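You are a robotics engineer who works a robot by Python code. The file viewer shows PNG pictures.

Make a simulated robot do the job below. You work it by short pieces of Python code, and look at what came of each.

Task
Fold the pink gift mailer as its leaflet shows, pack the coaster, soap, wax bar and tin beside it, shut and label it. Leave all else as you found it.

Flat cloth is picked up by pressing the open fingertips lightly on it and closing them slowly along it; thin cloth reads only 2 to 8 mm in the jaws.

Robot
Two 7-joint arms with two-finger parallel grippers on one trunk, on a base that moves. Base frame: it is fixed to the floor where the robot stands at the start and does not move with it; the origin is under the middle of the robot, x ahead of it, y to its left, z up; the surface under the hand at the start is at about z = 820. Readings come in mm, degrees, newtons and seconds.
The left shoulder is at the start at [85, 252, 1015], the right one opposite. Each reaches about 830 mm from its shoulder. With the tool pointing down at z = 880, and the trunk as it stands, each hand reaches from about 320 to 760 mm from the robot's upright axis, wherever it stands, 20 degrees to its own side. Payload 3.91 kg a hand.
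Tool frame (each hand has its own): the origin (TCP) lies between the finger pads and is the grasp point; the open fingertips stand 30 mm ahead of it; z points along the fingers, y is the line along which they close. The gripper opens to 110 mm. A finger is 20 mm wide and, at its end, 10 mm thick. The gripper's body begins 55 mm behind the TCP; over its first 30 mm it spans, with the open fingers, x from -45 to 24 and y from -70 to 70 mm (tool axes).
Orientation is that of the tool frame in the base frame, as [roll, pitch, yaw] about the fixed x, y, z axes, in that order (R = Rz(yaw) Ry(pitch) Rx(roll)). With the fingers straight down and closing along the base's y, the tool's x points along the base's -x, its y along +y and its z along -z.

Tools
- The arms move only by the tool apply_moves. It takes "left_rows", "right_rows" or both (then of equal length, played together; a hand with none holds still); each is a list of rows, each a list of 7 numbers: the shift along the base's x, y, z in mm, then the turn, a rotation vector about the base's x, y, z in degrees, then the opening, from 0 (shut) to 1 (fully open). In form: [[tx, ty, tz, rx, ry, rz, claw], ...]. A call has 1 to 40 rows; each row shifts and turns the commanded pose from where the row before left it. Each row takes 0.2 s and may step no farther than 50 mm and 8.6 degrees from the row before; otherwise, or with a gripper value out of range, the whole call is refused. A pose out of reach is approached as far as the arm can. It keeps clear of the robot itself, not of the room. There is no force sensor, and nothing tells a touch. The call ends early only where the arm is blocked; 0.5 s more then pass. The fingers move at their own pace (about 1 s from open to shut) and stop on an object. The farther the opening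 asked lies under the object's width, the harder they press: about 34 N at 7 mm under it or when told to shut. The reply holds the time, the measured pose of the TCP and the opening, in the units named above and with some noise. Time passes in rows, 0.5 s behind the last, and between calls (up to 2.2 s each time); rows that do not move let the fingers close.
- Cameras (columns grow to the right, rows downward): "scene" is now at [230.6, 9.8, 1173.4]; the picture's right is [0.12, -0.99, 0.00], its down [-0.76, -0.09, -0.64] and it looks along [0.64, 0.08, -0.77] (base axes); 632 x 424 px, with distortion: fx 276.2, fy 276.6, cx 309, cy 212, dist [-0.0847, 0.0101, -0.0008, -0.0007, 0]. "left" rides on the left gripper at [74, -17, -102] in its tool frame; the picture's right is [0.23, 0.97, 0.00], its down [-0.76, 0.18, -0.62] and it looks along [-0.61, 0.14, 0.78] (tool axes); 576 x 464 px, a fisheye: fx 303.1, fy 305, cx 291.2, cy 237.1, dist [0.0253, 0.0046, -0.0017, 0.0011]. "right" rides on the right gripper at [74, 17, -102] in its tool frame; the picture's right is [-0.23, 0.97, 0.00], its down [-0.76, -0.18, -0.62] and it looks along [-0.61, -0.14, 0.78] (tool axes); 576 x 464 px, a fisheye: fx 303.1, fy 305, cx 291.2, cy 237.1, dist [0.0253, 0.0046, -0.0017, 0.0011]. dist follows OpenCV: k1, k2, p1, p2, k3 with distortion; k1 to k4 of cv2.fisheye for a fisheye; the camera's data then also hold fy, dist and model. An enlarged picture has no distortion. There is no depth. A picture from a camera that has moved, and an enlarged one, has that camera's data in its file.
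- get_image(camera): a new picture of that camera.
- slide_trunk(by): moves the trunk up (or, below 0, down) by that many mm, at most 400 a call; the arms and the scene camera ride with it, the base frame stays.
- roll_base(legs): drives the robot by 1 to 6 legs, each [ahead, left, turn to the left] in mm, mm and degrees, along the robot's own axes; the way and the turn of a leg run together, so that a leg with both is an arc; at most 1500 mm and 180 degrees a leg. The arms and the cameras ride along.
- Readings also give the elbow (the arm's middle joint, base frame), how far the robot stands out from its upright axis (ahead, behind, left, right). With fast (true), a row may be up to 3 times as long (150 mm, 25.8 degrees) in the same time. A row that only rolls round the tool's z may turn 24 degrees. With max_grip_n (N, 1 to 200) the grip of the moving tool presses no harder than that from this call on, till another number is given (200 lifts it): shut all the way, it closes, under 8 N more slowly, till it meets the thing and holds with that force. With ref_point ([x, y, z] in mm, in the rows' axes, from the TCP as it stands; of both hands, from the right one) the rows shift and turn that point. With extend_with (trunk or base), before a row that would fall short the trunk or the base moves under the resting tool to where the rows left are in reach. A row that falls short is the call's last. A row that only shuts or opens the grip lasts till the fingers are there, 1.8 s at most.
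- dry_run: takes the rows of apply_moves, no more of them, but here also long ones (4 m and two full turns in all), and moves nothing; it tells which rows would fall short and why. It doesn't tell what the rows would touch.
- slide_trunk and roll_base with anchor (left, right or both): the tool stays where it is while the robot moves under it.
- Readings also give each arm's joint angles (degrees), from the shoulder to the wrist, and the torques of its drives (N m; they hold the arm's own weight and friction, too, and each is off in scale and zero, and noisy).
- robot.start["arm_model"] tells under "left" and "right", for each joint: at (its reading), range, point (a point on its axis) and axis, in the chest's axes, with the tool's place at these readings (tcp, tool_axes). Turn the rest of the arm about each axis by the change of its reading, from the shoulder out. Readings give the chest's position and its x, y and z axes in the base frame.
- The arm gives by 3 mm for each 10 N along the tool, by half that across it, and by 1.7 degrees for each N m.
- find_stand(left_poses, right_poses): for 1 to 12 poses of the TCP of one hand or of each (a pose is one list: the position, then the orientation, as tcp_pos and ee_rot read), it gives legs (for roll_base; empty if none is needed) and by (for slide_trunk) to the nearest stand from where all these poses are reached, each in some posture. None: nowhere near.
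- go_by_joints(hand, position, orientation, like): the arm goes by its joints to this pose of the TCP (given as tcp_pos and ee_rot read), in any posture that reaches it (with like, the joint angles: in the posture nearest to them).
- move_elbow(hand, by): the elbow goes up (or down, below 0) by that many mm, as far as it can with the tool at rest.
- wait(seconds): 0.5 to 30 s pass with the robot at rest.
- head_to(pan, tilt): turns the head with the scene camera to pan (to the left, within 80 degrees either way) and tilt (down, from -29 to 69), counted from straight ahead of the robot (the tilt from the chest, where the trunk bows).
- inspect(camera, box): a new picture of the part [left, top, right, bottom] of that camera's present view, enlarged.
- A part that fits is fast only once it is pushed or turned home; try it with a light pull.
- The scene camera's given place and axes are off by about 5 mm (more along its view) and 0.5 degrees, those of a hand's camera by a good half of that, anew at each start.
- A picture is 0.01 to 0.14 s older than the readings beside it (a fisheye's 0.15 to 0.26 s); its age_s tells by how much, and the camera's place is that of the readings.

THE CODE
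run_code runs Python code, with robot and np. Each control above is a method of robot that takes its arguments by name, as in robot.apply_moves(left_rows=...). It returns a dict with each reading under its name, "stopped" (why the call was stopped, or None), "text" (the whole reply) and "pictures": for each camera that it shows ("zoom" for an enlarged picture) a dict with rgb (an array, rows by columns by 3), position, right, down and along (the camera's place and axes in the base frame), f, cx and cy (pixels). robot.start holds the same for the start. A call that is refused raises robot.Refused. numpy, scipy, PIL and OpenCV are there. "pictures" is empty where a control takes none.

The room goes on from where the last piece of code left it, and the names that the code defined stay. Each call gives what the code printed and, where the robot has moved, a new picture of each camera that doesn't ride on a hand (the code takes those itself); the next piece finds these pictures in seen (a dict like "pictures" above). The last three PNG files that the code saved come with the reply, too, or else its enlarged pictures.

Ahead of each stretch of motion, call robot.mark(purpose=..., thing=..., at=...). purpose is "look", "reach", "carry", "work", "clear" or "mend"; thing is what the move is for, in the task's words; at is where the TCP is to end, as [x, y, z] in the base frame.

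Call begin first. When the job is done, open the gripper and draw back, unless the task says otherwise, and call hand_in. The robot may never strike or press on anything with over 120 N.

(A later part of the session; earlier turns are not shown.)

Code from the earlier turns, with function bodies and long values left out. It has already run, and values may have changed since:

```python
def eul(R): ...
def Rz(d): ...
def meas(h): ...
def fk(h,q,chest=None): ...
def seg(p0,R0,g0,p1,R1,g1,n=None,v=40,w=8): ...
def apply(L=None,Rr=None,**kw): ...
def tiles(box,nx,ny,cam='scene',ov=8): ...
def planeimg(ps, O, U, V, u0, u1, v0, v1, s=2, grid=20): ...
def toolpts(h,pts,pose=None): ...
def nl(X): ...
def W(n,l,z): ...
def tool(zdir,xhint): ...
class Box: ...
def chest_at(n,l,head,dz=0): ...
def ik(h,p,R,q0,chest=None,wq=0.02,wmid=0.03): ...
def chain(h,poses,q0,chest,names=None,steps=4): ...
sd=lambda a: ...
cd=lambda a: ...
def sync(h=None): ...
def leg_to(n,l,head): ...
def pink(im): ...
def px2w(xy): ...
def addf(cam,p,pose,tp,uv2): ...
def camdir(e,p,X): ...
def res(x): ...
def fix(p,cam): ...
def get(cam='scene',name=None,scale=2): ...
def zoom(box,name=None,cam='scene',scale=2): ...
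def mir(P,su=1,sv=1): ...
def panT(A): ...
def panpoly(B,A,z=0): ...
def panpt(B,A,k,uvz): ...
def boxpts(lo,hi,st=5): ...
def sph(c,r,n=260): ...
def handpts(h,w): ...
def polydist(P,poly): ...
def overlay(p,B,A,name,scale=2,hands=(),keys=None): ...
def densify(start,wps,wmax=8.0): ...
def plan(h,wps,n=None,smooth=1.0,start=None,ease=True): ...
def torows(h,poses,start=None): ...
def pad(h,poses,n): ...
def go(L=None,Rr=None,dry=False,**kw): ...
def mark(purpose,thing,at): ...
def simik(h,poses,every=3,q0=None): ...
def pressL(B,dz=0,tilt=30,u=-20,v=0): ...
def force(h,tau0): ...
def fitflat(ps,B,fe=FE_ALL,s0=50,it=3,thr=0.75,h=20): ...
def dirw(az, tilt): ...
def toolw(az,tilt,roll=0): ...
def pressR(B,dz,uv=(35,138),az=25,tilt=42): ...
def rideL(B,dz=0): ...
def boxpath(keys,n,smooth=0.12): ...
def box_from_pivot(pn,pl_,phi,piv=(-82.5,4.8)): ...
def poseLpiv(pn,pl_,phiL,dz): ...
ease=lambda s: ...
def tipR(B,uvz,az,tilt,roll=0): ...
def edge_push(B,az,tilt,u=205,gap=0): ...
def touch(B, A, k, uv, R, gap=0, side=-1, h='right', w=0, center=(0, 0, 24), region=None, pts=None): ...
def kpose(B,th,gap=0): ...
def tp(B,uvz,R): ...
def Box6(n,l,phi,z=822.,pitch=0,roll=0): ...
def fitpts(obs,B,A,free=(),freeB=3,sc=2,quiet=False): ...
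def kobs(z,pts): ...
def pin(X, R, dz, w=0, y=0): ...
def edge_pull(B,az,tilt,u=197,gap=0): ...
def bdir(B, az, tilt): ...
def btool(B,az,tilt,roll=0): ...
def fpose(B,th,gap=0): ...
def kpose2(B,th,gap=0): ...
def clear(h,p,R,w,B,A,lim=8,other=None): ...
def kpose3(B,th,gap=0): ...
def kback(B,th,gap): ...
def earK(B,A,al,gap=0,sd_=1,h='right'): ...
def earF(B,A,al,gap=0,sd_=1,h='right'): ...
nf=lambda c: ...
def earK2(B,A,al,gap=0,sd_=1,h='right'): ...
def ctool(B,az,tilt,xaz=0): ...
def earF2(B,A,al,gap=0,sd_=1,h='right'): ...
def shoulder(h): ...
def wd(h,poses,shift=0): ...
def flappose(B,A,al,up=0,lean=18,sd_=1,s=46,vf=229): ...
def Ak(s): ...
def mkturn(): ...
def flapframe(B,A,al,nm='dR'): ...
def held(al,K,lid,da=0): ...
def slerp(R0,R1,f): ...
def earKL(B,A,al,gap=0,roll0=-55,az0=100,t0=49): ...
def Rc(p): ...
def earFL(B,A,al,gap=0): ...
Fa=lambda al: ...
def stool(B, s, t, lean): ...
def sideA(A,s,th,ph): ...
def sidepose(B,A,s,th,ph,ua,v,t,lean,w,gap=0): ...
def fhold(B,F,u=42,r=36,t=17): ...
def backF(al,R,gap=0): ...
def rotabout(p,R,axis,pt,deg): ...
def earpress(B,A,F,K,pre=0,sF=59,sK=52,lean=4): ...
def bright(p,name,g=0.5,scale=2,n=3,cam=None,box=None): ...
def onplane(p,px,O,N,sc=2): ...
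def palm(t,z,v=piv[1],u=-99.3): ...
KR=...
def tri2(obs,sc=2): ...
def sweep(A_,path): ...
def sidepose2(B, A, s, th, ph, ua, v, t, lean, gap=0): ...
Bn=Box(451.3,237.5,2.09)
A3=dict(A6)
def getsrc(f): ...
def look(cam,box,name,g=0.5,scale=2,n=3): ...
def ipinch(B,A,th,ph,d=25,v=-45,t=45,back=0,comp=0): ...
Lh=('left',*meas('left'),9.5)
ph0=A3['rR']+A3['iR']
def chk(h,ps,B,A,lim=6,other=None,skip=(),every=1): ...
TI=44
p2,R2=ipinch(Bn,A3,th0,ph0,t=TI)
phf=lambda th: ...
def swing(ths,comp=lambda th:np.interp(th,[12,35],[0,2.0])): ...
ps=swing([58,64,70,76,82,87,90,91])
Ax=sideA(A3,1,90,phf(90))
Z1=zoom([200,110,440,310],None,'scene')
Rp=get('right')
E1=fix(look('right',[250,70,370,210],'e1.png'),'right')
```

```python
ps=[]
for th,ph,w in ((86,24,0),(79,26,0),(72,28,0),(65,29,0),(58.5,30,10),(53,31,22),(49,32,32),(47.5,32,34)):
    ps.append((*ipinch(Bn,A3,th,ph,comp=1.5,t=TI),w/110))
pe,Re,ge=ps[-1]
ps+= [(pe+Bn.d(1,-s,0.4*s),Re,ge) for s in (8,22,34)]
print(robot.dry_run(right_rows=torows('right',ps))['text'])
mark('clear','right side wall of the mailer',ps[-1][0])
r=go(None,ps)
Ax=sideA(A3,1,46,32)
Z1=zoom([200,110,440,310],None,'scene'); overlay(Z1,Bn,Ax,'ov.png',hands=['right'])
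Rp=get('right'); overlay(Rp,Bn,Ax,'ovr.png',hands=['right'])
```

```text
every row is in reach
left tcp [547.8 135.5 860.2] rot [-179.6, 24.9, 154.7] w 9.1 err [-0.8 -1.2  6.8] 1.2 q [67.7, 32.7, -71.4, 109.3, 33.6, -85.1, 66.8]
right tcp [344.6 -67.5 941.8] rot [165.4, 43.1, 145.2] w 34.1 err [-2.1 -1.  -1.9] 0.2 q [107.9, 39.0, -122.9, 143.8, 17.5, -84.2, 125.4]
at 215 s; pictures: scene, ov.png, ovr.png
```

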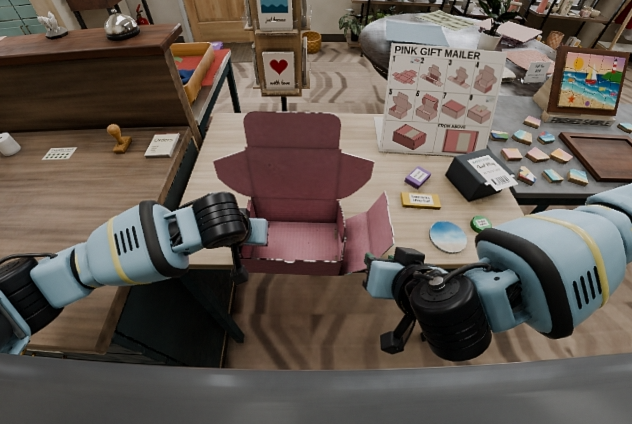

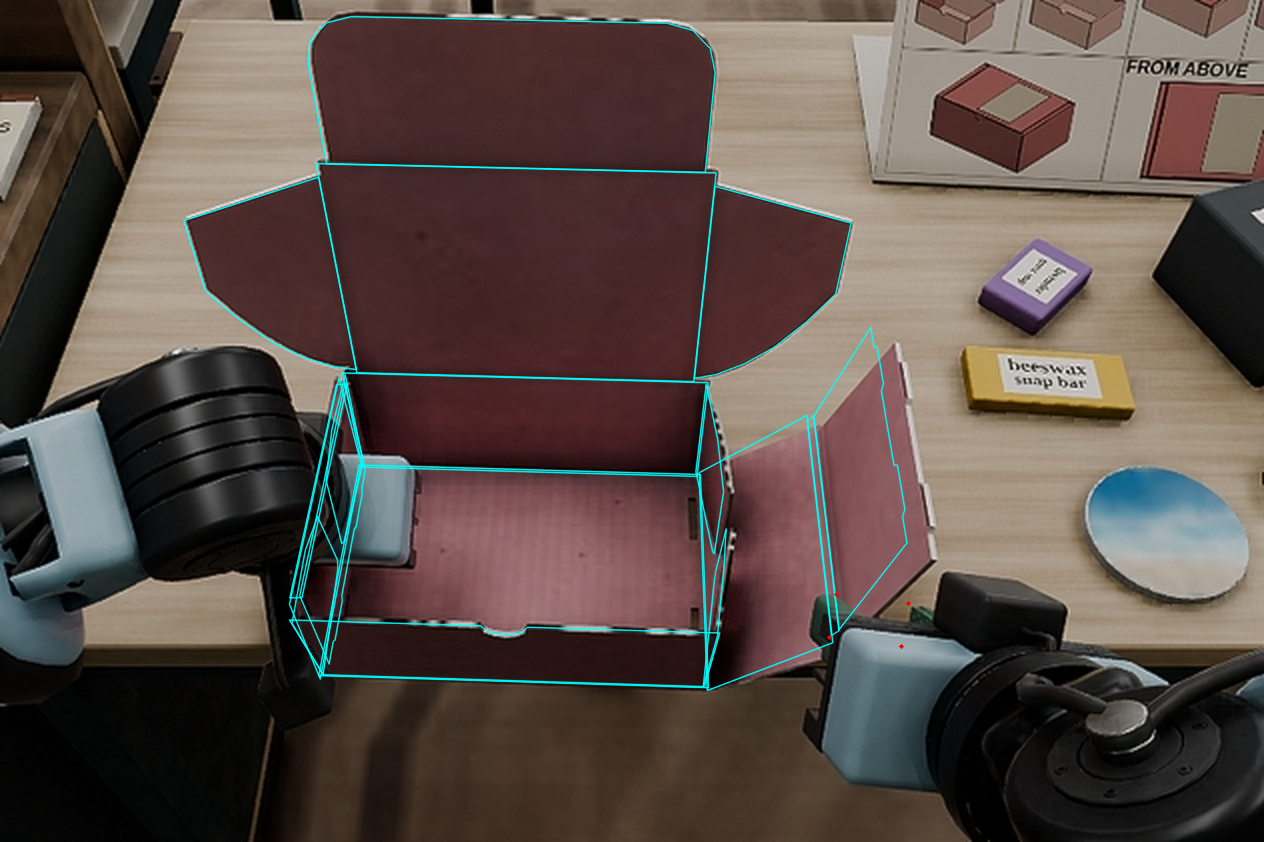

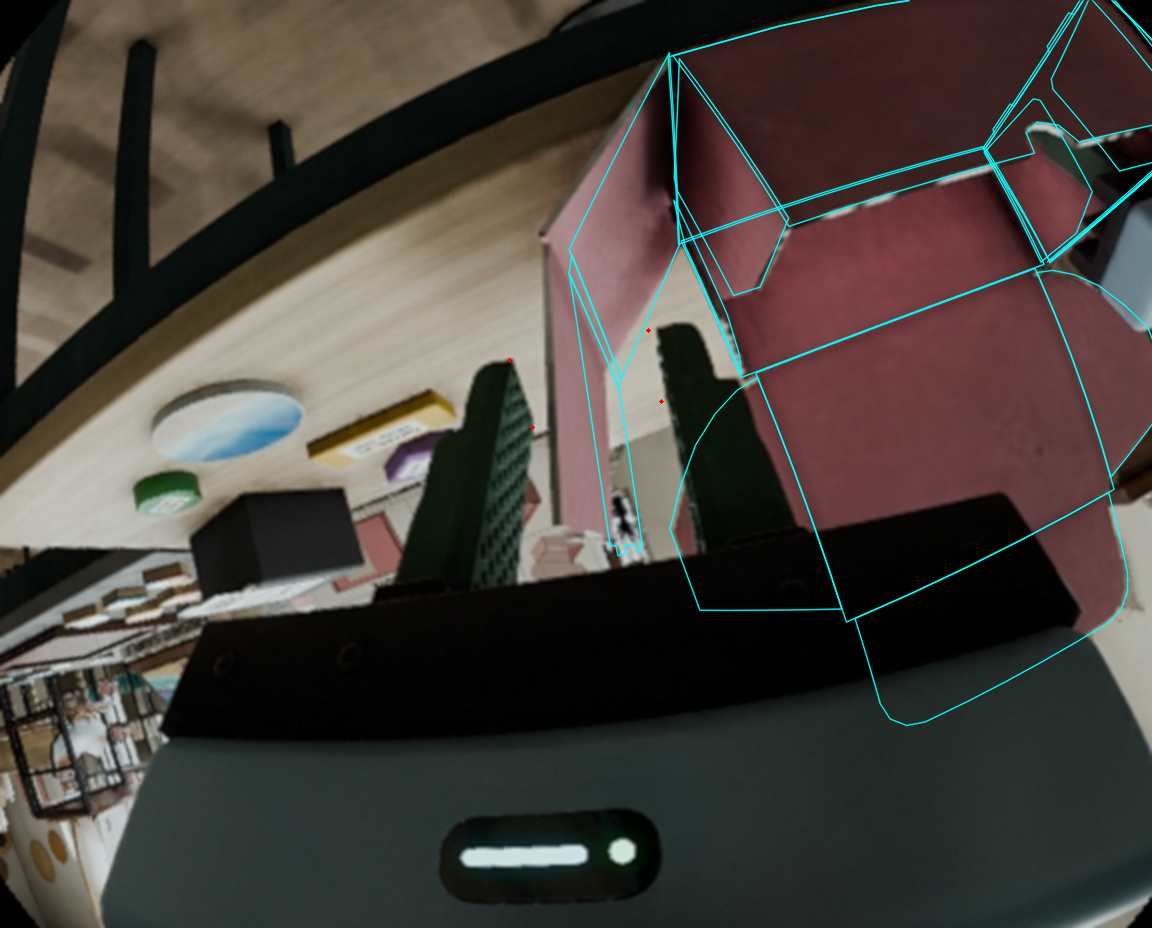

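```python
obs=kobs(Z1,[('iR',(266,63.5),(893,343)),('iR',(266,-63.5),(933,562)),('iR',(189,66),(821,428)),('oR',(103,-70.5),(708,688))])+kobs(Rp,[('oR',(183,-70.5,-1.3),(544,236)),('oR',(103,-70.5,-1.3),(669,56))])
Bt,A7=fitpts(obs,Bn,dict(Ax,rR=15),free=['oR','iR'],freeB=0)
print(KL if 'KL' in globals() else None)
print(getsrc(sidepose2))
```

```text
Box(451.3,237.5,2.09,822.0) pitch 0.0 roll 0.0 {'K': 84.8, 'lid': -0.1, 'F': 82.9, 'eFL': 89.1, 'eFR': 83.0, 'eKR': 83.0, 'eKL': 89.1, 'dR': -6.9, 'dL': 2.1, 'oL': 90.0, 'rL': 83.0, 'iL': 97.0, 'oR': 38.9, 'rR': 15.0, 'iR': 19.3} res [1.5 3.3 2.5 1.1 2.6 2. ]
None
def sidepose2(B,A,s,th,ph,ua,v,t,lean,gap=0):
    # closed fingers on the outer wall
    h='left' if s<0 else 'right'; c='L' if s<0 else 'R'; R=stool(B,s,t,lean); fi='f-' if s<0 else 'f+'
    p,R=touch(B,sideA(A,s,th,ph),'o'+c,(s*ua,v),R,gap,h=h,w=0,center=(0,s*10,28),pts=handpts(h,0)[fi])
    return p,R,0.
at 215 s; pictures: none, as the robot has not moved
```

```python
A3=dict(A7,eFR=83,eKR=83)
def outer_gap(B,A,th,ph,p,R,w):
    Rk,tk=panT(sideA(A,1,th,ph))['oR']; Q=p+handpts('right',w)['f-']@R.T
    L=(B.inv(Q)-tk)@Rk; m=(L[:,0]>103)&(L[:,0]<185)
    if not m.any(): return 99,None
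    i=np.argmax(np.where(m,L[:,2],-1e9)); return -2.7-L[i,2],L[i,0]-103
def two(B,A,th,ph,ua,v,t,lean,g2,gap=0):
    w=50
    for it in range(12):
        p,R,g=sidepose(B,A,1,th,ph,ua,v,t,lean,w,gap); og,r=outer_gap(B,A,th,ph,p,R,w)
        if r is None: w+=3; continue
        w+=(g2-og)*0.9
    return w,r
for k in KR[9:]:
    p,R,g=sidepose(Bn,A3,1,*k); print(k,np.round(outer_gap(Bn,A3,k[0],k[1],p,R,k[6]),1))
for k in [(42,85,232,5,12,68),(42,80,232,5,12,72),(42,90,230,5,12,66),(55,86,232,5,12,55),(70,87,232,5,12,41),(85,88,232,5,12,27),(89,92,231.5,6,12,23),(90,100,231,8,13,21),(90,120,233,11,16,15),(90,140,238,15,20,8),(90,156,244,18,24,3),(90,168,250,20,27,0)]:
    w,r=two(Bn,A3,*k,0.3); p,R,g=sidepose(Bn,A3,1,*k,w)
    print(k,'w %.1f r %.1f'%(w,r),{a:b for a,b in clear('right',p,R,w,Bn,sideA(A3,1,k[0],k[1]),14,other=Lh).items() if a[0]!='f'},wd('right',[(p,R,0)]))
```

```text
(90, 82, 232, 4, 12, 26, 66, 0) [10.2 62.6]
(90, 100, 231, 6, 13, 21, 55, 0) [ 1.3 57.4]
(90, 120, 233, 9, 16, 15, 51, 0.4) [ 0.6 47.3]
(90, 140, 238, 12, 20, 8, 44, 0.4) [ 0.8 35.8]
(90, 156, 244, 15, 24, 3, 33.5, 0.4) [-0.  24.8]
(90, 168, 250, 17, 27, 0, 23, 0.4) [-0.  79.2]
(42, 85, 232, 5, 12, 68) w 52.0 r 71.3 {} [460]
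(42, 80, 232, 5, 12, 72) w 52.3 r 71.6 {} [468]
(42, 90, 230, 5, 12, 66) w 50.7 r 69.5 {} [457]
(55, 86, 232, 5, 12, 55) w 52.5 r 70.4 {} [433]
(70, 87, 232, 5, 12, 41) w 53.6 r 68.3 {} [418]
(85, 88, 232, 5, 12, 27) w 54.6 r 66.3 {} [422]
(89, 92, 231.5, 6, 12, 23) w 54.5 r 63.1 {} [427]
(90, 100, 231, 8, 13, 21) w 53.9 r 57.7 {} [430]
(90, 120, 233, 11, 16, 15) w 50.4 r 47.1 {} [432]
(90, 140, 238, 15, 20, 8) w 43.2 r 35.6 {} [436]
(90, 156, 244, 18, 24, 3) w 33.4 r 24.6 {} [438]
(90, 168, 250, 20, 27, 0) w 22.9 r 74.1 {'body:eFR': 6.4, 'body:oR': 4.7, 'body:rR': 3.2, 'body:iR': 4.3} [439]
at 215 s; pictures: none, as the robot has not moved
```

```python
sp=lambda *k:sidepose(Bn,A3,1,*k)
W0=54
pc,Rc_,_=sp(39,34,232,5,12,68,W0,14)
print('pre tip',Bn.inv(pc+30*Rc_[:,2]).round(0))
Ra=stool(Bn,1,30,42); pa,_=tp(Bn,(214,-72,84),Ra)
psA=plan('right',[(pa,Ra,46/110,20),(pc+Bn.d(4,-22,0),Rc_,W0/110,20),(pc,Rc_,W0/110,16)],smooth=0.8)
chk('right',psA,Bn,A3,14)
push=[sp(39,34,232,5,12,68,W0,5),sp(39,40,232,5,12,69,W0,0),sp(39,52,232,5,12,70,W0,0),sp(39.5,65,232,5,12,71,W0,0),sp(40,77,232,5,12,71,W0,0),sp(43,86,232,5,12,69,W0,0)]
push+=[sp(th,87,232,5,12,112-th,W0,0) for th in (48,54,60,66,72,78,83,87)]
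for (p,R,g),th,ph in zip(push[4:],(40,43,48,54,60,66,72,78,83,87),(77,86)+(87,)*8): print(th,np.round(outer_gap(Bn,A3,th,ph,p,R,W0),1),end='; ')
print()
q=simik('right',psA+push,3)
print(robot.dry_run(right_rows=torows('right',psA+push))['text'])
# clearance to the coaster and the table
for p,R,g in psA[-4:]+push[:6]:
    P=np.concatenate([p+Q@R.T for Q in handpts('right',g*110).values()]); X=nl(P)
    m=np.hypot(X[:,0]-476,X[:,1]+135)<50; m2=X[:,0]>402
    print('over coaster %.0f, over table %.0f'%(X[m,2].min()-829 if m.any() else 99,X[m2,2].min()-821),end='; ')
```

```text
pre tip [210.   5.  55.]
0 tip [168. -78.  99.] w 35 {'f-:iR': 7.1}
1 tip [177. -77.  95.] w 37 {}
2 tip [188. -76.  92.] w 40 {'f+:iR': 11.1}
3 tip [198. -74.  88.] w 42 {'f+:iR': 1.8}
4 tip [209. -72.  85.] w 45 {'f+:iR': 0.3}
5 tip [213. -64.  80.] w 47 {'f+:iR': 5.0}
6 tip [213. -52.  73.] w 49 {'f+:iR': 6.1}
7 tip [213. -39.  66.] w 51 {'f+:iR': 9.7}
8 tip [214. -26.  60.] w 53 {}
9 tip [213. -12.  56.] w 54 {}
10 tip [211.   0.  55.] w 54 {}
11 tip [210.   5.  55.] w 54 {'f+:iR': 13.9}
40 [ 5.4 75.4]; 43 [ 0.4 68.1]; 48 [ 0.  67.3]; 54 [ 0.  67.3]; 60 [ 0.  67.3]; 66 [ 0.  67.3]; 72 [ 0.  67.3]; 78 [ 0.  67.3]; 83 [ 0.  67.3]; 87 [ 0.  67.3]; 
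0 [ 103.   44. -117.  144.   17.  -82.  120.] err 0.0 0.0 elbow [ 263. -250. 1166.] wrist [ 216.   42. 1078.]
3 [  89.   67. -103.  140.   20.  -46.  109.] err 0.0 0.0 elbow [ 150. -334. 1148.] wrist [ 243.  -52. 1063.]
6 [ 107.   69. -126.  123.   53.   -4.   86.] err 0.0 0.0 elbow [ 146. -341. 1185.] wrist [ 299. -130. 1019.]
9 [ 107.   57. -134.   99.   25.   33.  124.] err 0.0 0.0 elbow [ 206. -306. 1180.] wrist [ 377. -172.  960.]
12 [ 100.   56. -123.   95.   14.   32.  134.] err 0.0 0.0 elbow [ 207. -302. 1160.] wrist [ 396. -162.  960.]
15 [  95.   55. -116.   96.   13.   30.  136.] err 0.0 0.0 elbow [ 210. -296. 1143.] wrist [ 398. -134.  959.]
18 [ 103.   51. -123.  102.   12.   19.  140.] err 0.0 0.0 elbow [ 233. -282. 1170.] wrist [399. -94. 990.]
21 [ 126.   35. -143.  109.   24.    5.  142.] err 0.0 0.0 elbow [ 283. -217. 1268.] wrist [ 401.  -30. 1052.]
24 [ 121.   33. -126.  109.   81.  -28.   85.] err 0.0 0.0 elbow [ 298. -198. 1250.] wrist [ 404.   44. 1091.]
25 [ 117.   32. -120.  108.   78.  -37.   86.] err 0.0 0.0 elbow [ 302. -194. 1233.] wrist [ 405.   63. 1097.]
right hand would fall short: row 24, 25, 26 (row 24: joint 3, 7 at its end (1 is at the shoulder); short by 9.0 mm and 6.0 degrees; another posture of the arm reaches the last pose; with extend_with the robot looks for a place from which the rows are in reach)
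over coaster 99, over table 27; over coaster 73, over table 22; over coaster 38, over table 21; over coaster 36, over table 21; over coaster 42, over table 24; over coaster 49, over table 26; over coaster 78, over table 28; over coaster 76, over table 32; over coaster 78, over table 34; over coaster 89, over table 36;
at 215 s; pictures: scene
```

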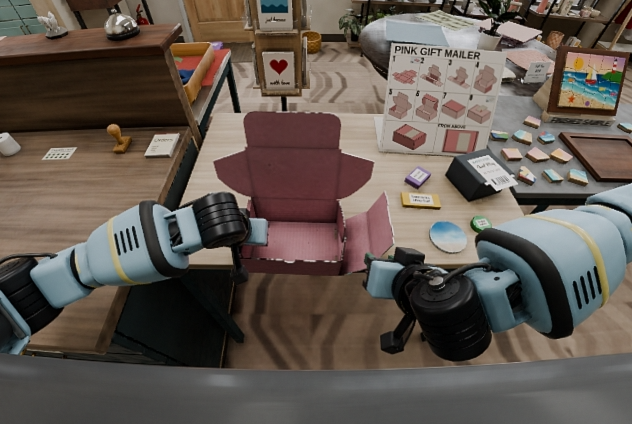

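```python
TT=27
for k in [(42,87,232,10,TT,70),(55,87,232,10,TT,57),(85,87,232,10,TT,27),(89,92,231.5,10,TT,23),(90,100,231,11,TT,21),(90,110,232,12,TT,18),(90,120,233,13,TT,15),(90,131,235.5,14.5,TT,11),(90,140,238,16,TT,8),(90,148,241,17,TT,5.5),(90,156,244,18,TT,3),(90,162.5,247,19,TT,1.5),(90,168,250,20,TT,0)]:
    w,r=two(Bn,A3,*k,0.3); p,R,g=sidepose(Bn,A3,1,*k,w)
    print(k,'w %.1f r %.1f'%(w,r),Bn.inv(p+30*R[:,2]).round(1),{a:b for a,b in clear('right',p,R,w,Bn,sideA(A3,1,k[0],k[1]),14,other=Lh).items() if a[0]!='f'})
W0=54
pc,Rc_,_=sp(39,34,232,10,TT,68,W0,14)
Ra=stool(Bn,1,36,38); pa,_=tp(Bn,(220,-78,86),Ra)
psA=plan('right',[(pa,Ra,42/110,20),(pc+Bn.d(5,-30,2),Rc_,W0/110,22),(pc,Rc_,W0/110,18)],smooth=0.8)
chk('right',psA,Bn,A3,14)
push=[sp(39,34,232,10,TT,68,W0,5),sp(39,40,232,10,TT,69,W0,0),sp(39,52,232,10,TT,70,W0,0),sp(39.5,65,232,10,TT,71,W0,0),sp(40,77,232,10,TT,71,W0,0),sp(43,86,232,10,TT,69,W0,0)]
push+=[sp(th,87,232,10,TT,112-th,W0,0) for th in (48,54,60,66,72,78,83,87)]
rollK=[(89,92,231.5,10,TT,23,54,0),(90,100,231,11,TT,21,54,0),(90,110,232,12,TT,18,54,0.2),(90,120,233,13,TT,15,50.5,0.4),(90,131,235.5,14.5,TT,11,47,0.4),(90,140,238,16,TT,8,43.5,0.4),(90,148,241,17,TT,5.5,38.7,0.4),(90,156,244,18,TT,3,33.5,0.4),(90,162.5,247,19,TT,1.5,28,0.4),(90,168,250,20,TT,0,23,0.4)]
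roll=[sp(*k) for k in rollK]
q=simik('right',psA+push+roll,4)
print(len(psA+push+roll),robot.dry_run(right_rows=torows('right',psA+push+roll))['text'])
```

```text
(42, 87, 232, 10, 27, 70) w 55.1 r 67.0 [149.   10.9  69.8] {}
(55, 87, 232, 10, 27, 57) w 55.1 r 67.0 [131.9  10.9  78.3] {}
(85, 87, 232, 10, 27, 27) w 55.1 r 67.0 [88.5 10.9 82.2] {}
(89, 92, 231.5, 10, 27, 23) w 55.5 r 62.7 [82.4 10.9 76.8] {}
(90, 100, 231, 11, 27, 21) w 55.1 r 57.1 [81.  11.9 70.4] {}
(90, 110, 232, 12, 27, 18) w 54.0 r 51.6 [80.8 12.9 63.3] {}
(90, 120, 233, 13, 27, 15) w 51.5 r 46.2 [81.4 13.9 56.4] {}
(90, 131, 235.5, 14.5, 27, 11) w 47.9 r 40.3 [82.5 15.4 48.4] {}
(90, 140, 238, 16, 27, 8) w 43.8 r 34.9 [84.  16.9 41.5] {}
(90, 148, 241, 17, 27, 5.5) w 39.4 r 29.5 [85.9 17.9 35. ] {}
(90, 156, 244, 18, 27, 3) w 33.6 r 24.2 [88.6 18.9 28.7] {'body:oR': 13.8, 'body:rR': 12.0, 'body:iR': 12.5}
(90, 162.5, 247, 19, 27, 1.5) w 28.2 r 19.3 [91.1 19.9 23.3] {'body:eFR': 10.7, 'body:oR': 8.8, 'body:rR': 7.2, 'body:iR': 8.1}
(90, 168, 250, 20, 27, 0) w 22.9 r 74.1 [93.6 20.9 18.7] {'body:eFR': 6.4, 'body:oR': 4.7, 'body:rR': 3.2, 'body:iR': 4.3}
0 tip [170. -79.  99.] w 35 {'f-:iR': 8.2}
1 tip [183. -79.  95.] w 37 {}
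2 tip [198. -78.  91.] w 39 {'f+:iR': 6.5}
3 tip [212. -77.  87.] w 41 {'f+:iR': 6.9}
4 tip [219. -70.  82.] w 44 {'f+:iR': 11.7}
5 tip [218. -55.  74.] w 47 {'f+:iR': 10.0}
6 tip [218. -41.  67.] w 50 {'f+:iR': 12.4}
7 tip [217. -26.  60.] w 52 {}
8 tip [216. -10.  56.] w 54 {}
9 tip [213.   5.  55.] w 54 {}
10 tip [212.  11.  55.] w 54 {'f+:iR': 13.9}
0 [ 102.   44. -117.  144.   16.  -82.  121.] err 0.2 0.0 elbow [ 261. -252. 1166.] wrist [ 214.   40. 1077.]
1 [  97.   54. -113.  144.   13.  -71.  117.] err 1.9 0.1 elbow [ 218. -292. 1153.] wrist [ 221.    6. 1071.]
4 [  82.   74. -100.  136.   14.  -29.  114.] err 0.0 0.0 elbow [ 110. -351. 1148.] wrist [ 244.  -96. 1037.]
8 [ 77.  67. -98. 108.  22.  14. 116.] err 0.0 0.0 elbow [ 138. -333. 1120.] wrist [ 326. -155.  953.]
12 [ 79.  63. -99. 105.  25.  13. 117.] err 0.0 0.0 elbow [ 160. -320. 1113.] wrist [ 349. -136.  953.]
16 [ 76.  58. -94. 108.  31.   5. 111.] err 0.0 0.0 elbow [ 175. -306. 1098.] wrist [350. -91. 964.]
20 [ 87.  52. -95. 118.  41. -29. 100.] err 0.0 0.0 elbow [ 219. -282. 1121.] wrist [ 353.  -16. 1041.]
24 [ 89.  38. -91. 117.  44. -60.  96.] err 0.0 0.0 elbow [ 271. -222. 1114.] wrist [ 356.   73. 1082.]
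28 [ 87.  32. -90. 112.  42. -71.  92.] err 0.0 0.0 elbow [ 285. -189. 1096.] wrist [ 361.  109. 1068.]
32 [ 87.  26. -93. 106.  41. -80.  89.] err 0.0 0.0 elbow [ 298. -156. 1089.] wrist [ 367.  142. 1047.]
34 [ 86.  24. -94. 105.  40. -81.  88.] err 0.0 0.0 elbow [ 299. -149. 1086.] wrist [ 369.  147. 1037.]
35 right hand would fall short: row 1, 2 (row 1: joint 4 at its end (1 is at the shoulder); short by 5.0 mm and 2.0 degrees; another posture of the arm reaches the last pose; with extend_with the robot looks for a place from which the rows are in reach)
at 215 s; pictures: scene
```

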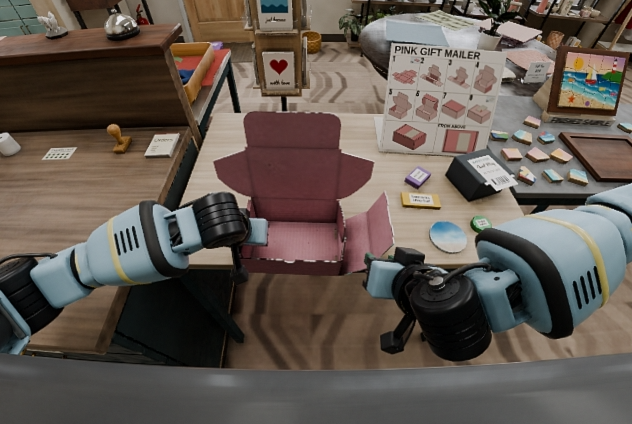

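```python
Ra=stool(Bn,1,27,36); pa,_=tp(Bn,(219,-80,80),Ra)
psA=plan('right',[(pa,Ra,42/110,20),(pc+Bn.d(5,-30,2),Rc_,W0/110,22),(pc,Rc_,W0/110,18)],smooth=0.8)
chk('right',psA,Bn,A3,14); print(wd('right',psA))
tx=robot.dry_run(right_rows=torows('right',psA+push+roll))['text']; print(tx)
if 'every row' in tx:
    mark('reach','right side wall of the mailer',pc)
    r=go(None,psA)
    Z1=zoom([200,110,440,310],None,'scene'); overlay(Z1,Bn,A3,'ov.png',hands=['right'])
    Rp=get('right'); overlay(Rp,Bn,A3,'ovr.png',hands=['right'])
```

```text
0 tip [169. -79.  98.] w 35 {'f-:iR': 8.2}
1 tip [182. -79.  93.] w 37 {}
2 tip [197. -79.  87.] w 39 {'f+:iR': 7.0}
3 tip [211. -79.  83.] w 41 {'f+:iR': 7.4}
4 tip [218. -73.  77.] w 43 {'f+:iR': 11.7}
5 tip [218. -58.  71.] w 46 {'f+:iR': 10.5}
6 tip [217. -43.  65.] w 49 {'f+:iR': 12.4}
7 tip [217. -28.  60.] w 52 {}
8 tip [216. -12.  56.] w 54 {}
9 tip [213.   4.  55.] w 54 {}
10 tip [212.  11.  55.] w 54 {'f+:iR': 13.9}
[256, 257, 266, 283, 307, 336, 367, 399, 422, 436, 441]
every row is in reach
left tcp [547.8 135.4 860.2] rot [-179.7, 24.9, 154.6] w 9.1 err [-0.8 -1.3  6.8] 1.2 q [67.7, 32.6, -71.5, 109.1, 33.7, -85.1, 66.7]
right tcp [ 404.6 -171.8  886.4] rot [109.9, 9.9, 130.2] w 53.8 err [-1.2 -2.  -0.4] 0.4 q [80.6, 64.3, -101.6, 104.1, 22.1, 16.1, 118.7]
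at 218 s; pictures: scene, ov.png, ovr.png
```

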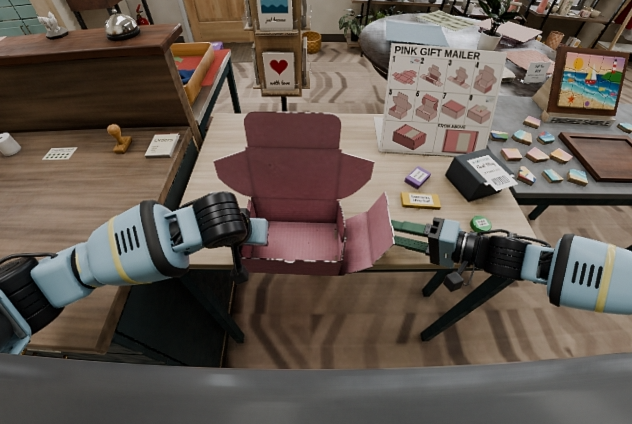

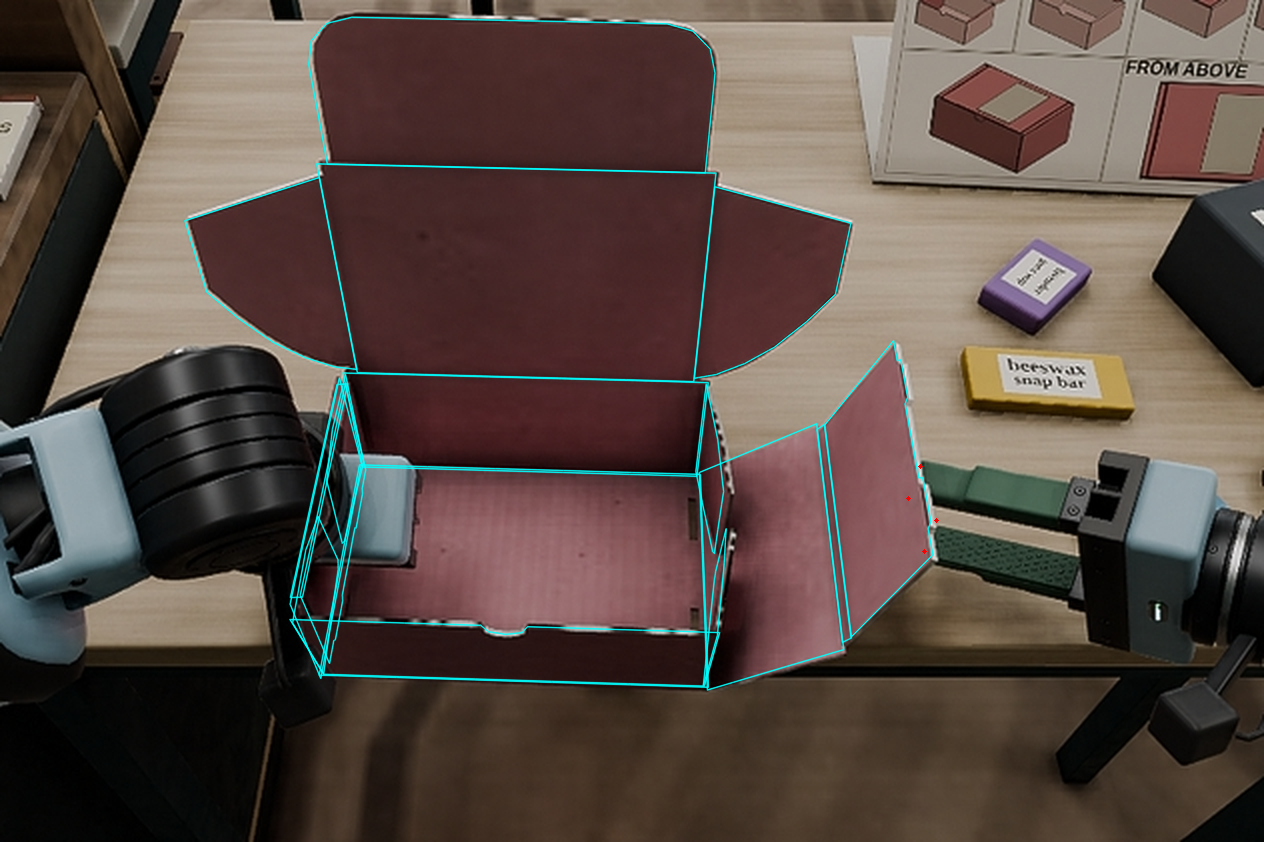

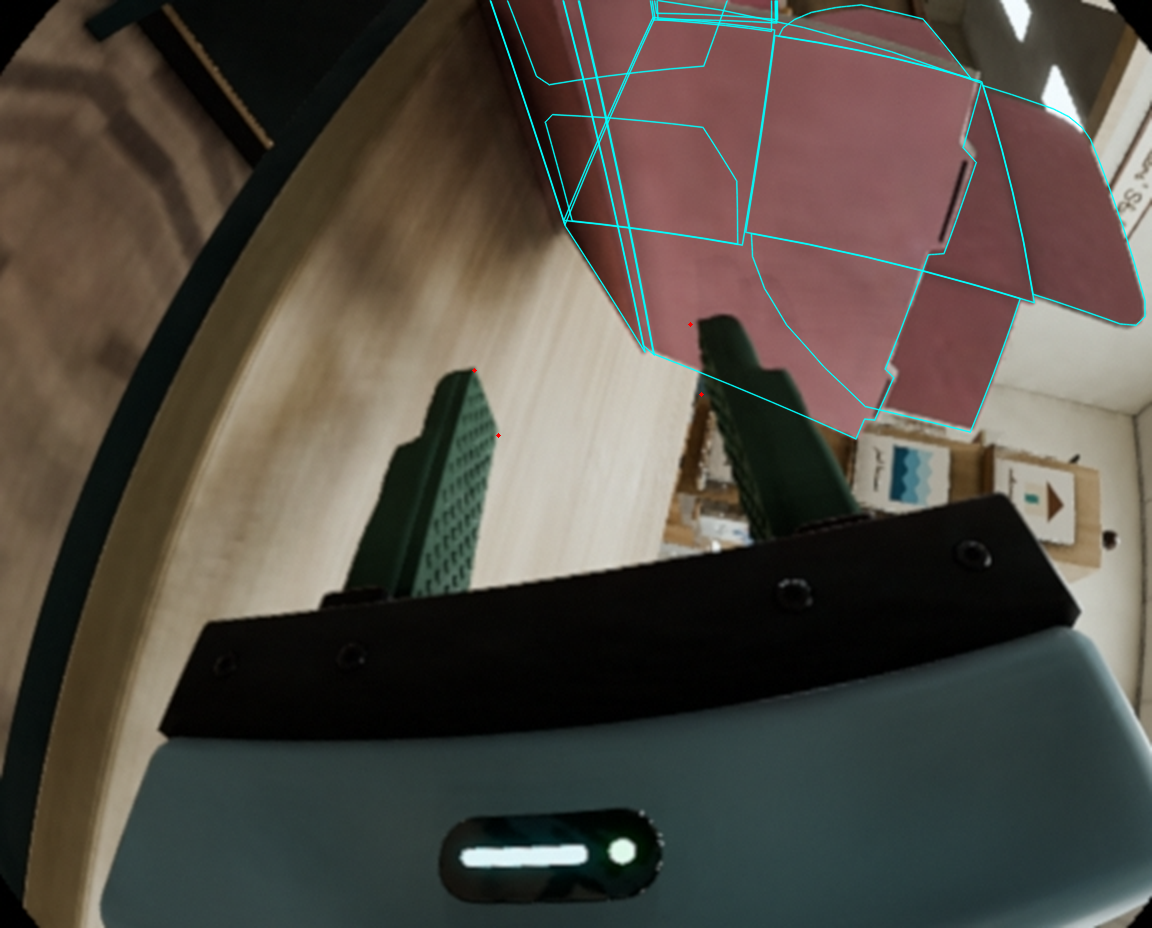

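```python
mark('work','right side wall of the mailer',push[-1][0])
r=go(None,push)
Ax=sideA(A3,1,87,87)
Z1=zoom([200,110,440,310],None,'scene'); overlay(Z1,Bn,Ax,'ov.png',hands=['right'])
Rp=get('right'); overlay(Rp,Bn,Ax,'ovr.png',hands=['right'])
```

```text
left tcp [548.  135.4 860.1] rot [-179.7, 24.8, 154.6] w 9.1 err [-0.6 -1.3  6.7] 1.2 q [67.7, 32.6, -71.4, 109.1, 33.8, -85.2, 66.7]
right tcp [463.4 -41.9 927.3] rot [152.2, 24.1, 143.0] w 53.8 err [-1.7  0.3 -0.8] 0.3 q [107.5, 35.9, -112.2, 117.4, 44.1, -48.4, 109.7]
at 221 s; pictures: scene, ov.png, ovr.png
```

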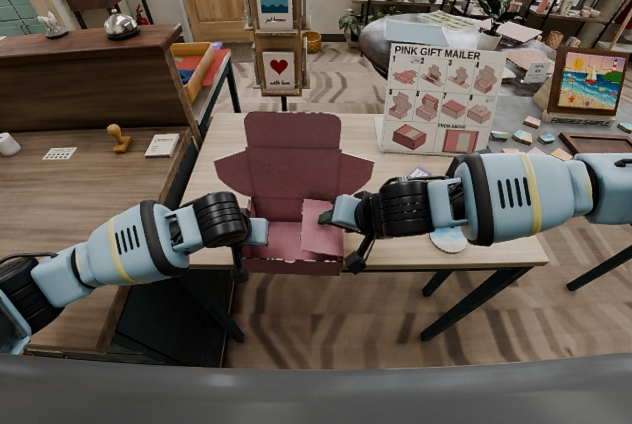

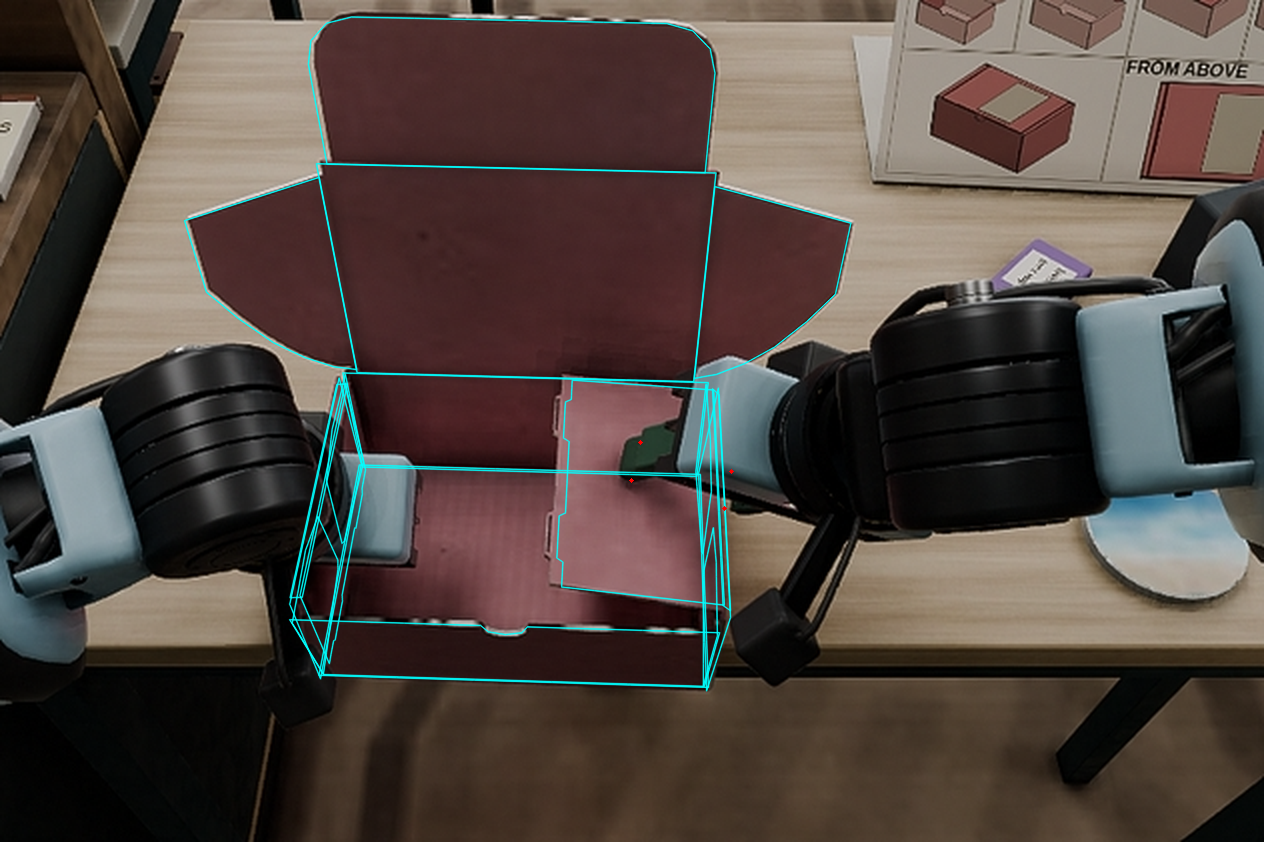

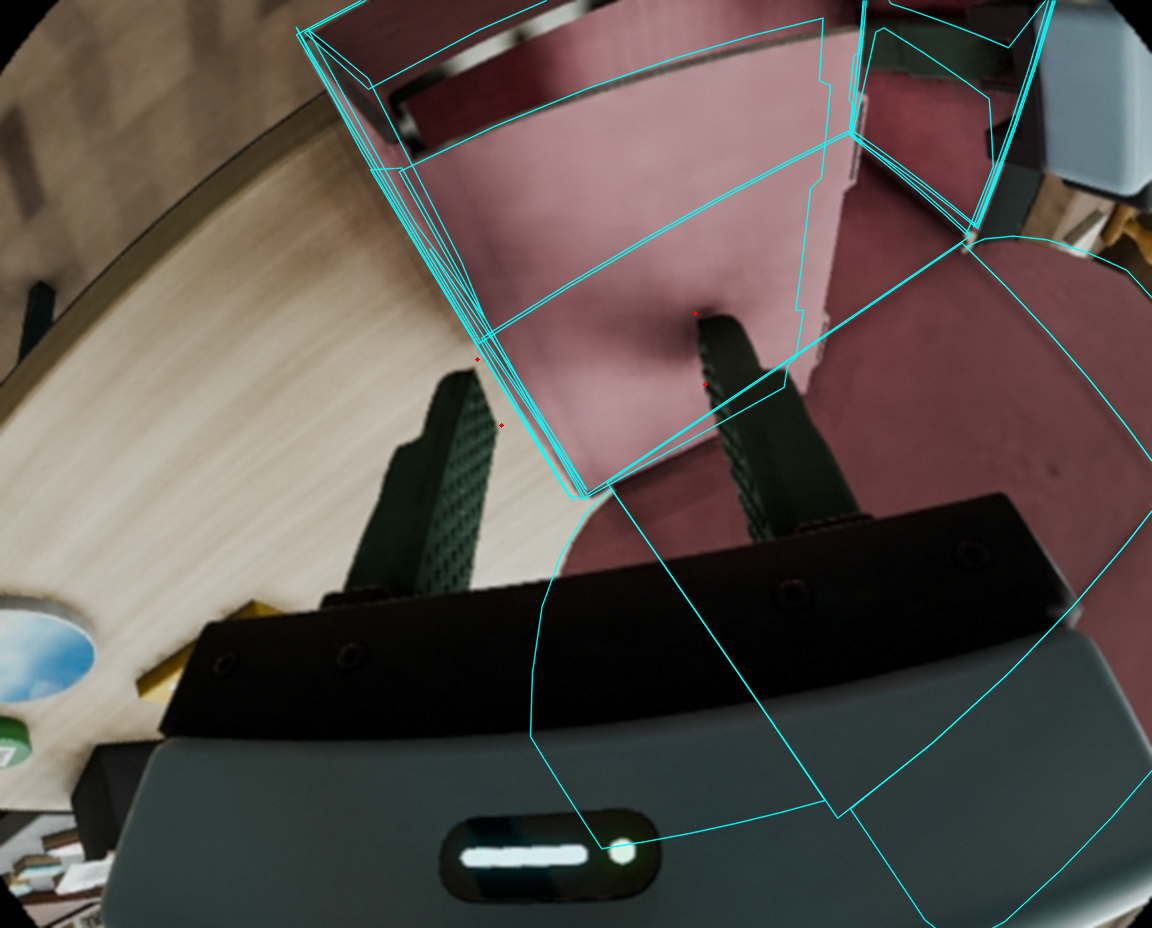

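```python
mark('work','right inner wall of the mailer',roll[-1][0])
r=go(None,roll[:6])
Ax=sideA(A3,1,90,140)
Z1=zoom([200,110,440,310],None,'scene'); overlay(Z1,Bn,Ax,'ov.png',hands=['right'])
Rp=get('right'); overlay(Rp,Bn,Ax,'ovr.png',hands=['right'])
E1=look('right',[170,60,330,220],'e1.png')
```

```text
left tcp [547.5 136.4 859.6] rot [-179.9, 24.8, 154.9] w 9.1 err [-1.1 -0.3  6.2] 1.2 q [67.6, 32.5, -71.4, 108.9, 33.8, -85.3, 66.9]
right tcp [472.5 -36.9 891.2] rot [170.5, 26.9, 151.0] w 43.5 err [-1.8 -0.4  0.9] 0.5 q [108.3, 23.7, -116.8, 109.8, 48.5, -60.5, 106.8]
at 223 s; pictures: scene, ov.png, ovr.png, e1.png
```

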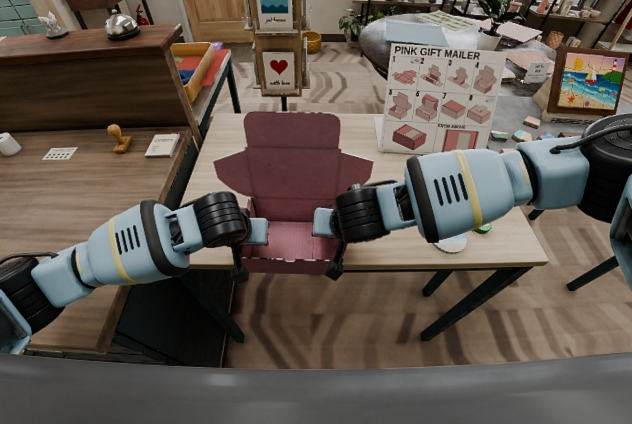

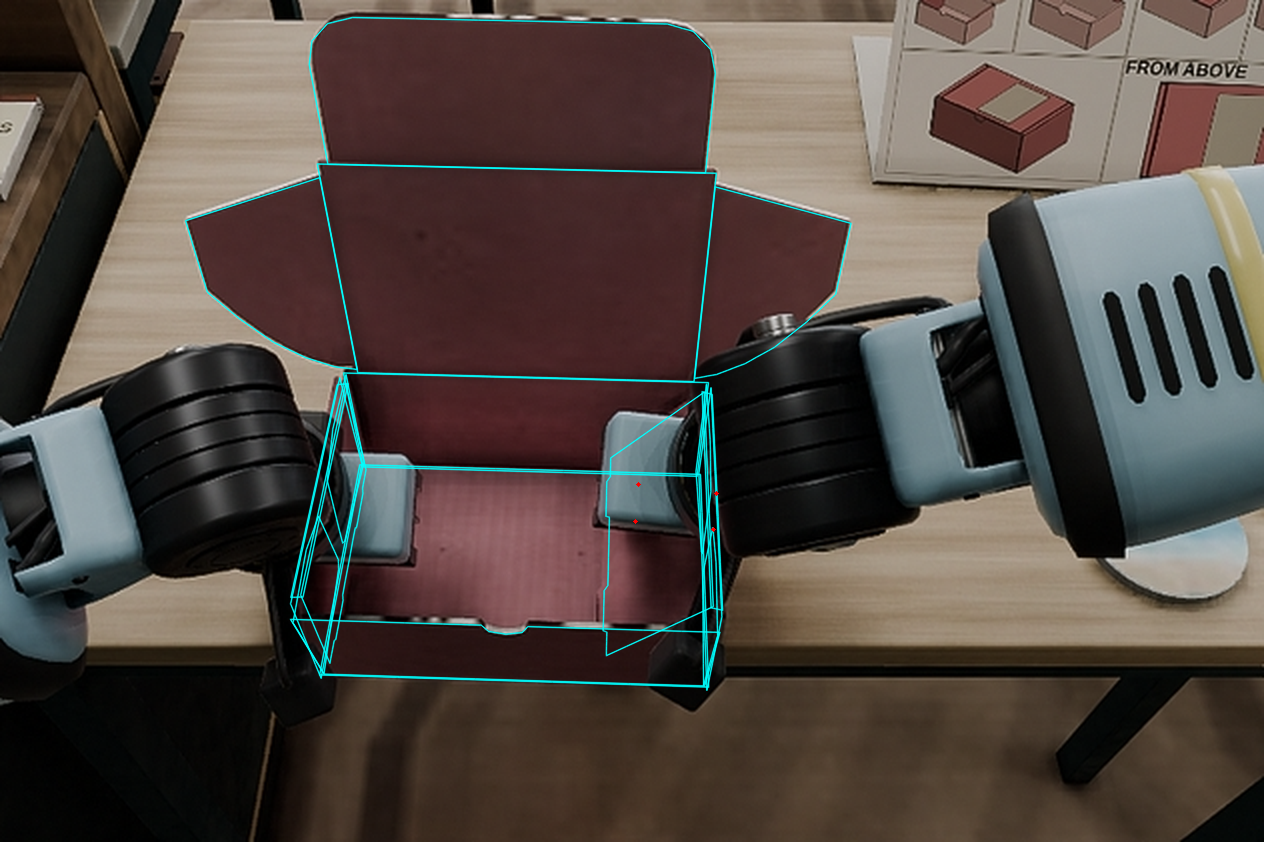

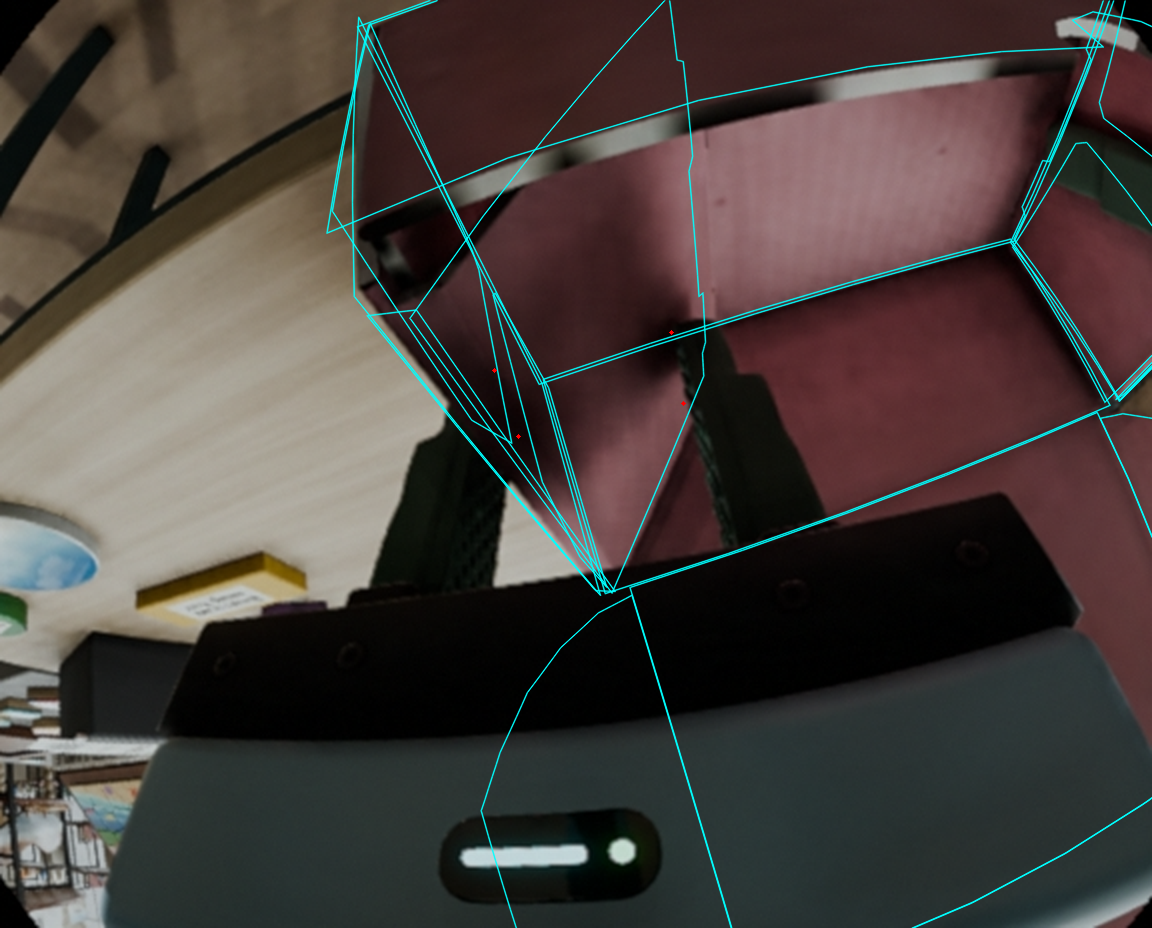

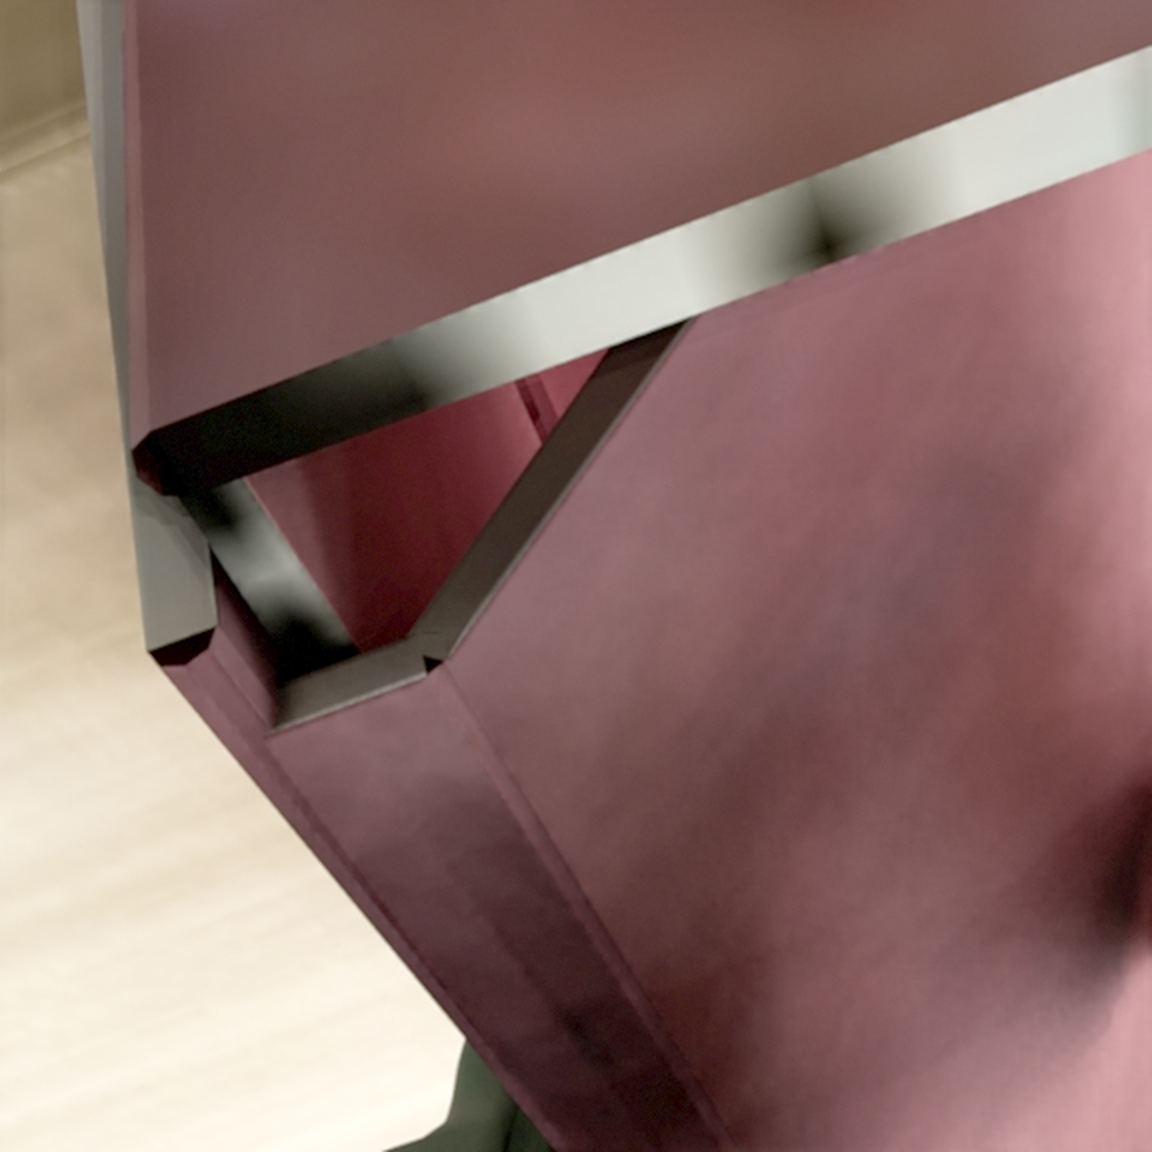

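```python
ks=[(90,147,243,17.5,TT,5.5),(90,153,247.5,19,TT,3.5),(90,158.5,250,20,TT,1.5),(90,164,250,20,TT,0)]
ps=[]
for k in ks:
    w,r_=two(Bn,A3,*k,0.4); p,R,g=sp(*k,w,0.3); ps.append((p,R,g)); print(k,round(w,1),Bn.inv(p+30*R[:,2]).round(1))
RR0=stool(Bn,1,TT,0); zt=Bn.inv(ps[-1][0]+30*RR0[:,2])[2]
for w in (22,17.5,13,9):
    ps.append((tp(Bn,(104.6-max(w,9.3)/2,20.9,zt+0.7),RR0)[0],RR0,w/110))
ps.append((ps[-1][0],RR0,0.))
mark('work','right inner wall of the mailer',ps[-1][0])
r=go(None,ps,max_grip_n=16)
pm,Rm=meas('right')
print('palm edge',Bn.inv(pm+Rm@np.array([20,0,-55.])).round(1),'tip',Bn.inv(pm+30*Rm[:,2]).round(1))
Ax=sideA(A3,1,90,180)
Z1=zoom([200,110,440,310],None,'scene'); overlay(Z1,Bn,Ax,'ov.png',hands=['right'])
Rp=get('right','r.png')
E1=look('right',[176,140,296,290],'e1.png')
```

```text
(90, 147, 243, 17.5, 27, 5.5) 41.4 [84.8 18.4 34. ]
(90, 153, 247.5, 19, 27, 3.5) 38.1 [86.2 19.9 27.1]
(90, 158.5, 250, 20, 27, 1.5) 33.5 [88.3 20.9 22.5]
(90, 164, 250, 20, 27, 0) 27.5 [91.2 20.9 20.3]
left tcp [547.8 134.9 860.6] rot [-179.9, 24.8, 154.8] w 9.1 err [-0.8 -1.8  7.2] 1.2 q [67.7, 32.4, -71.5, 108.9, 33.7, -85.2, 66.8]
right tcp [471.3 -50.2 870.7] rot [179.9, 27.1, 155.0] w 9.2 err [-1.3 -0.5  0.9] 0.1 q [108.3, 19.7, -119.9, 105.8, 50.7, -65.0, 104.4]
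palm edge [101.  -36.5  88.6] tip [101.  20.  22.]
at 226 s; pictures: scene, ov.png, r.png, e1.png
```

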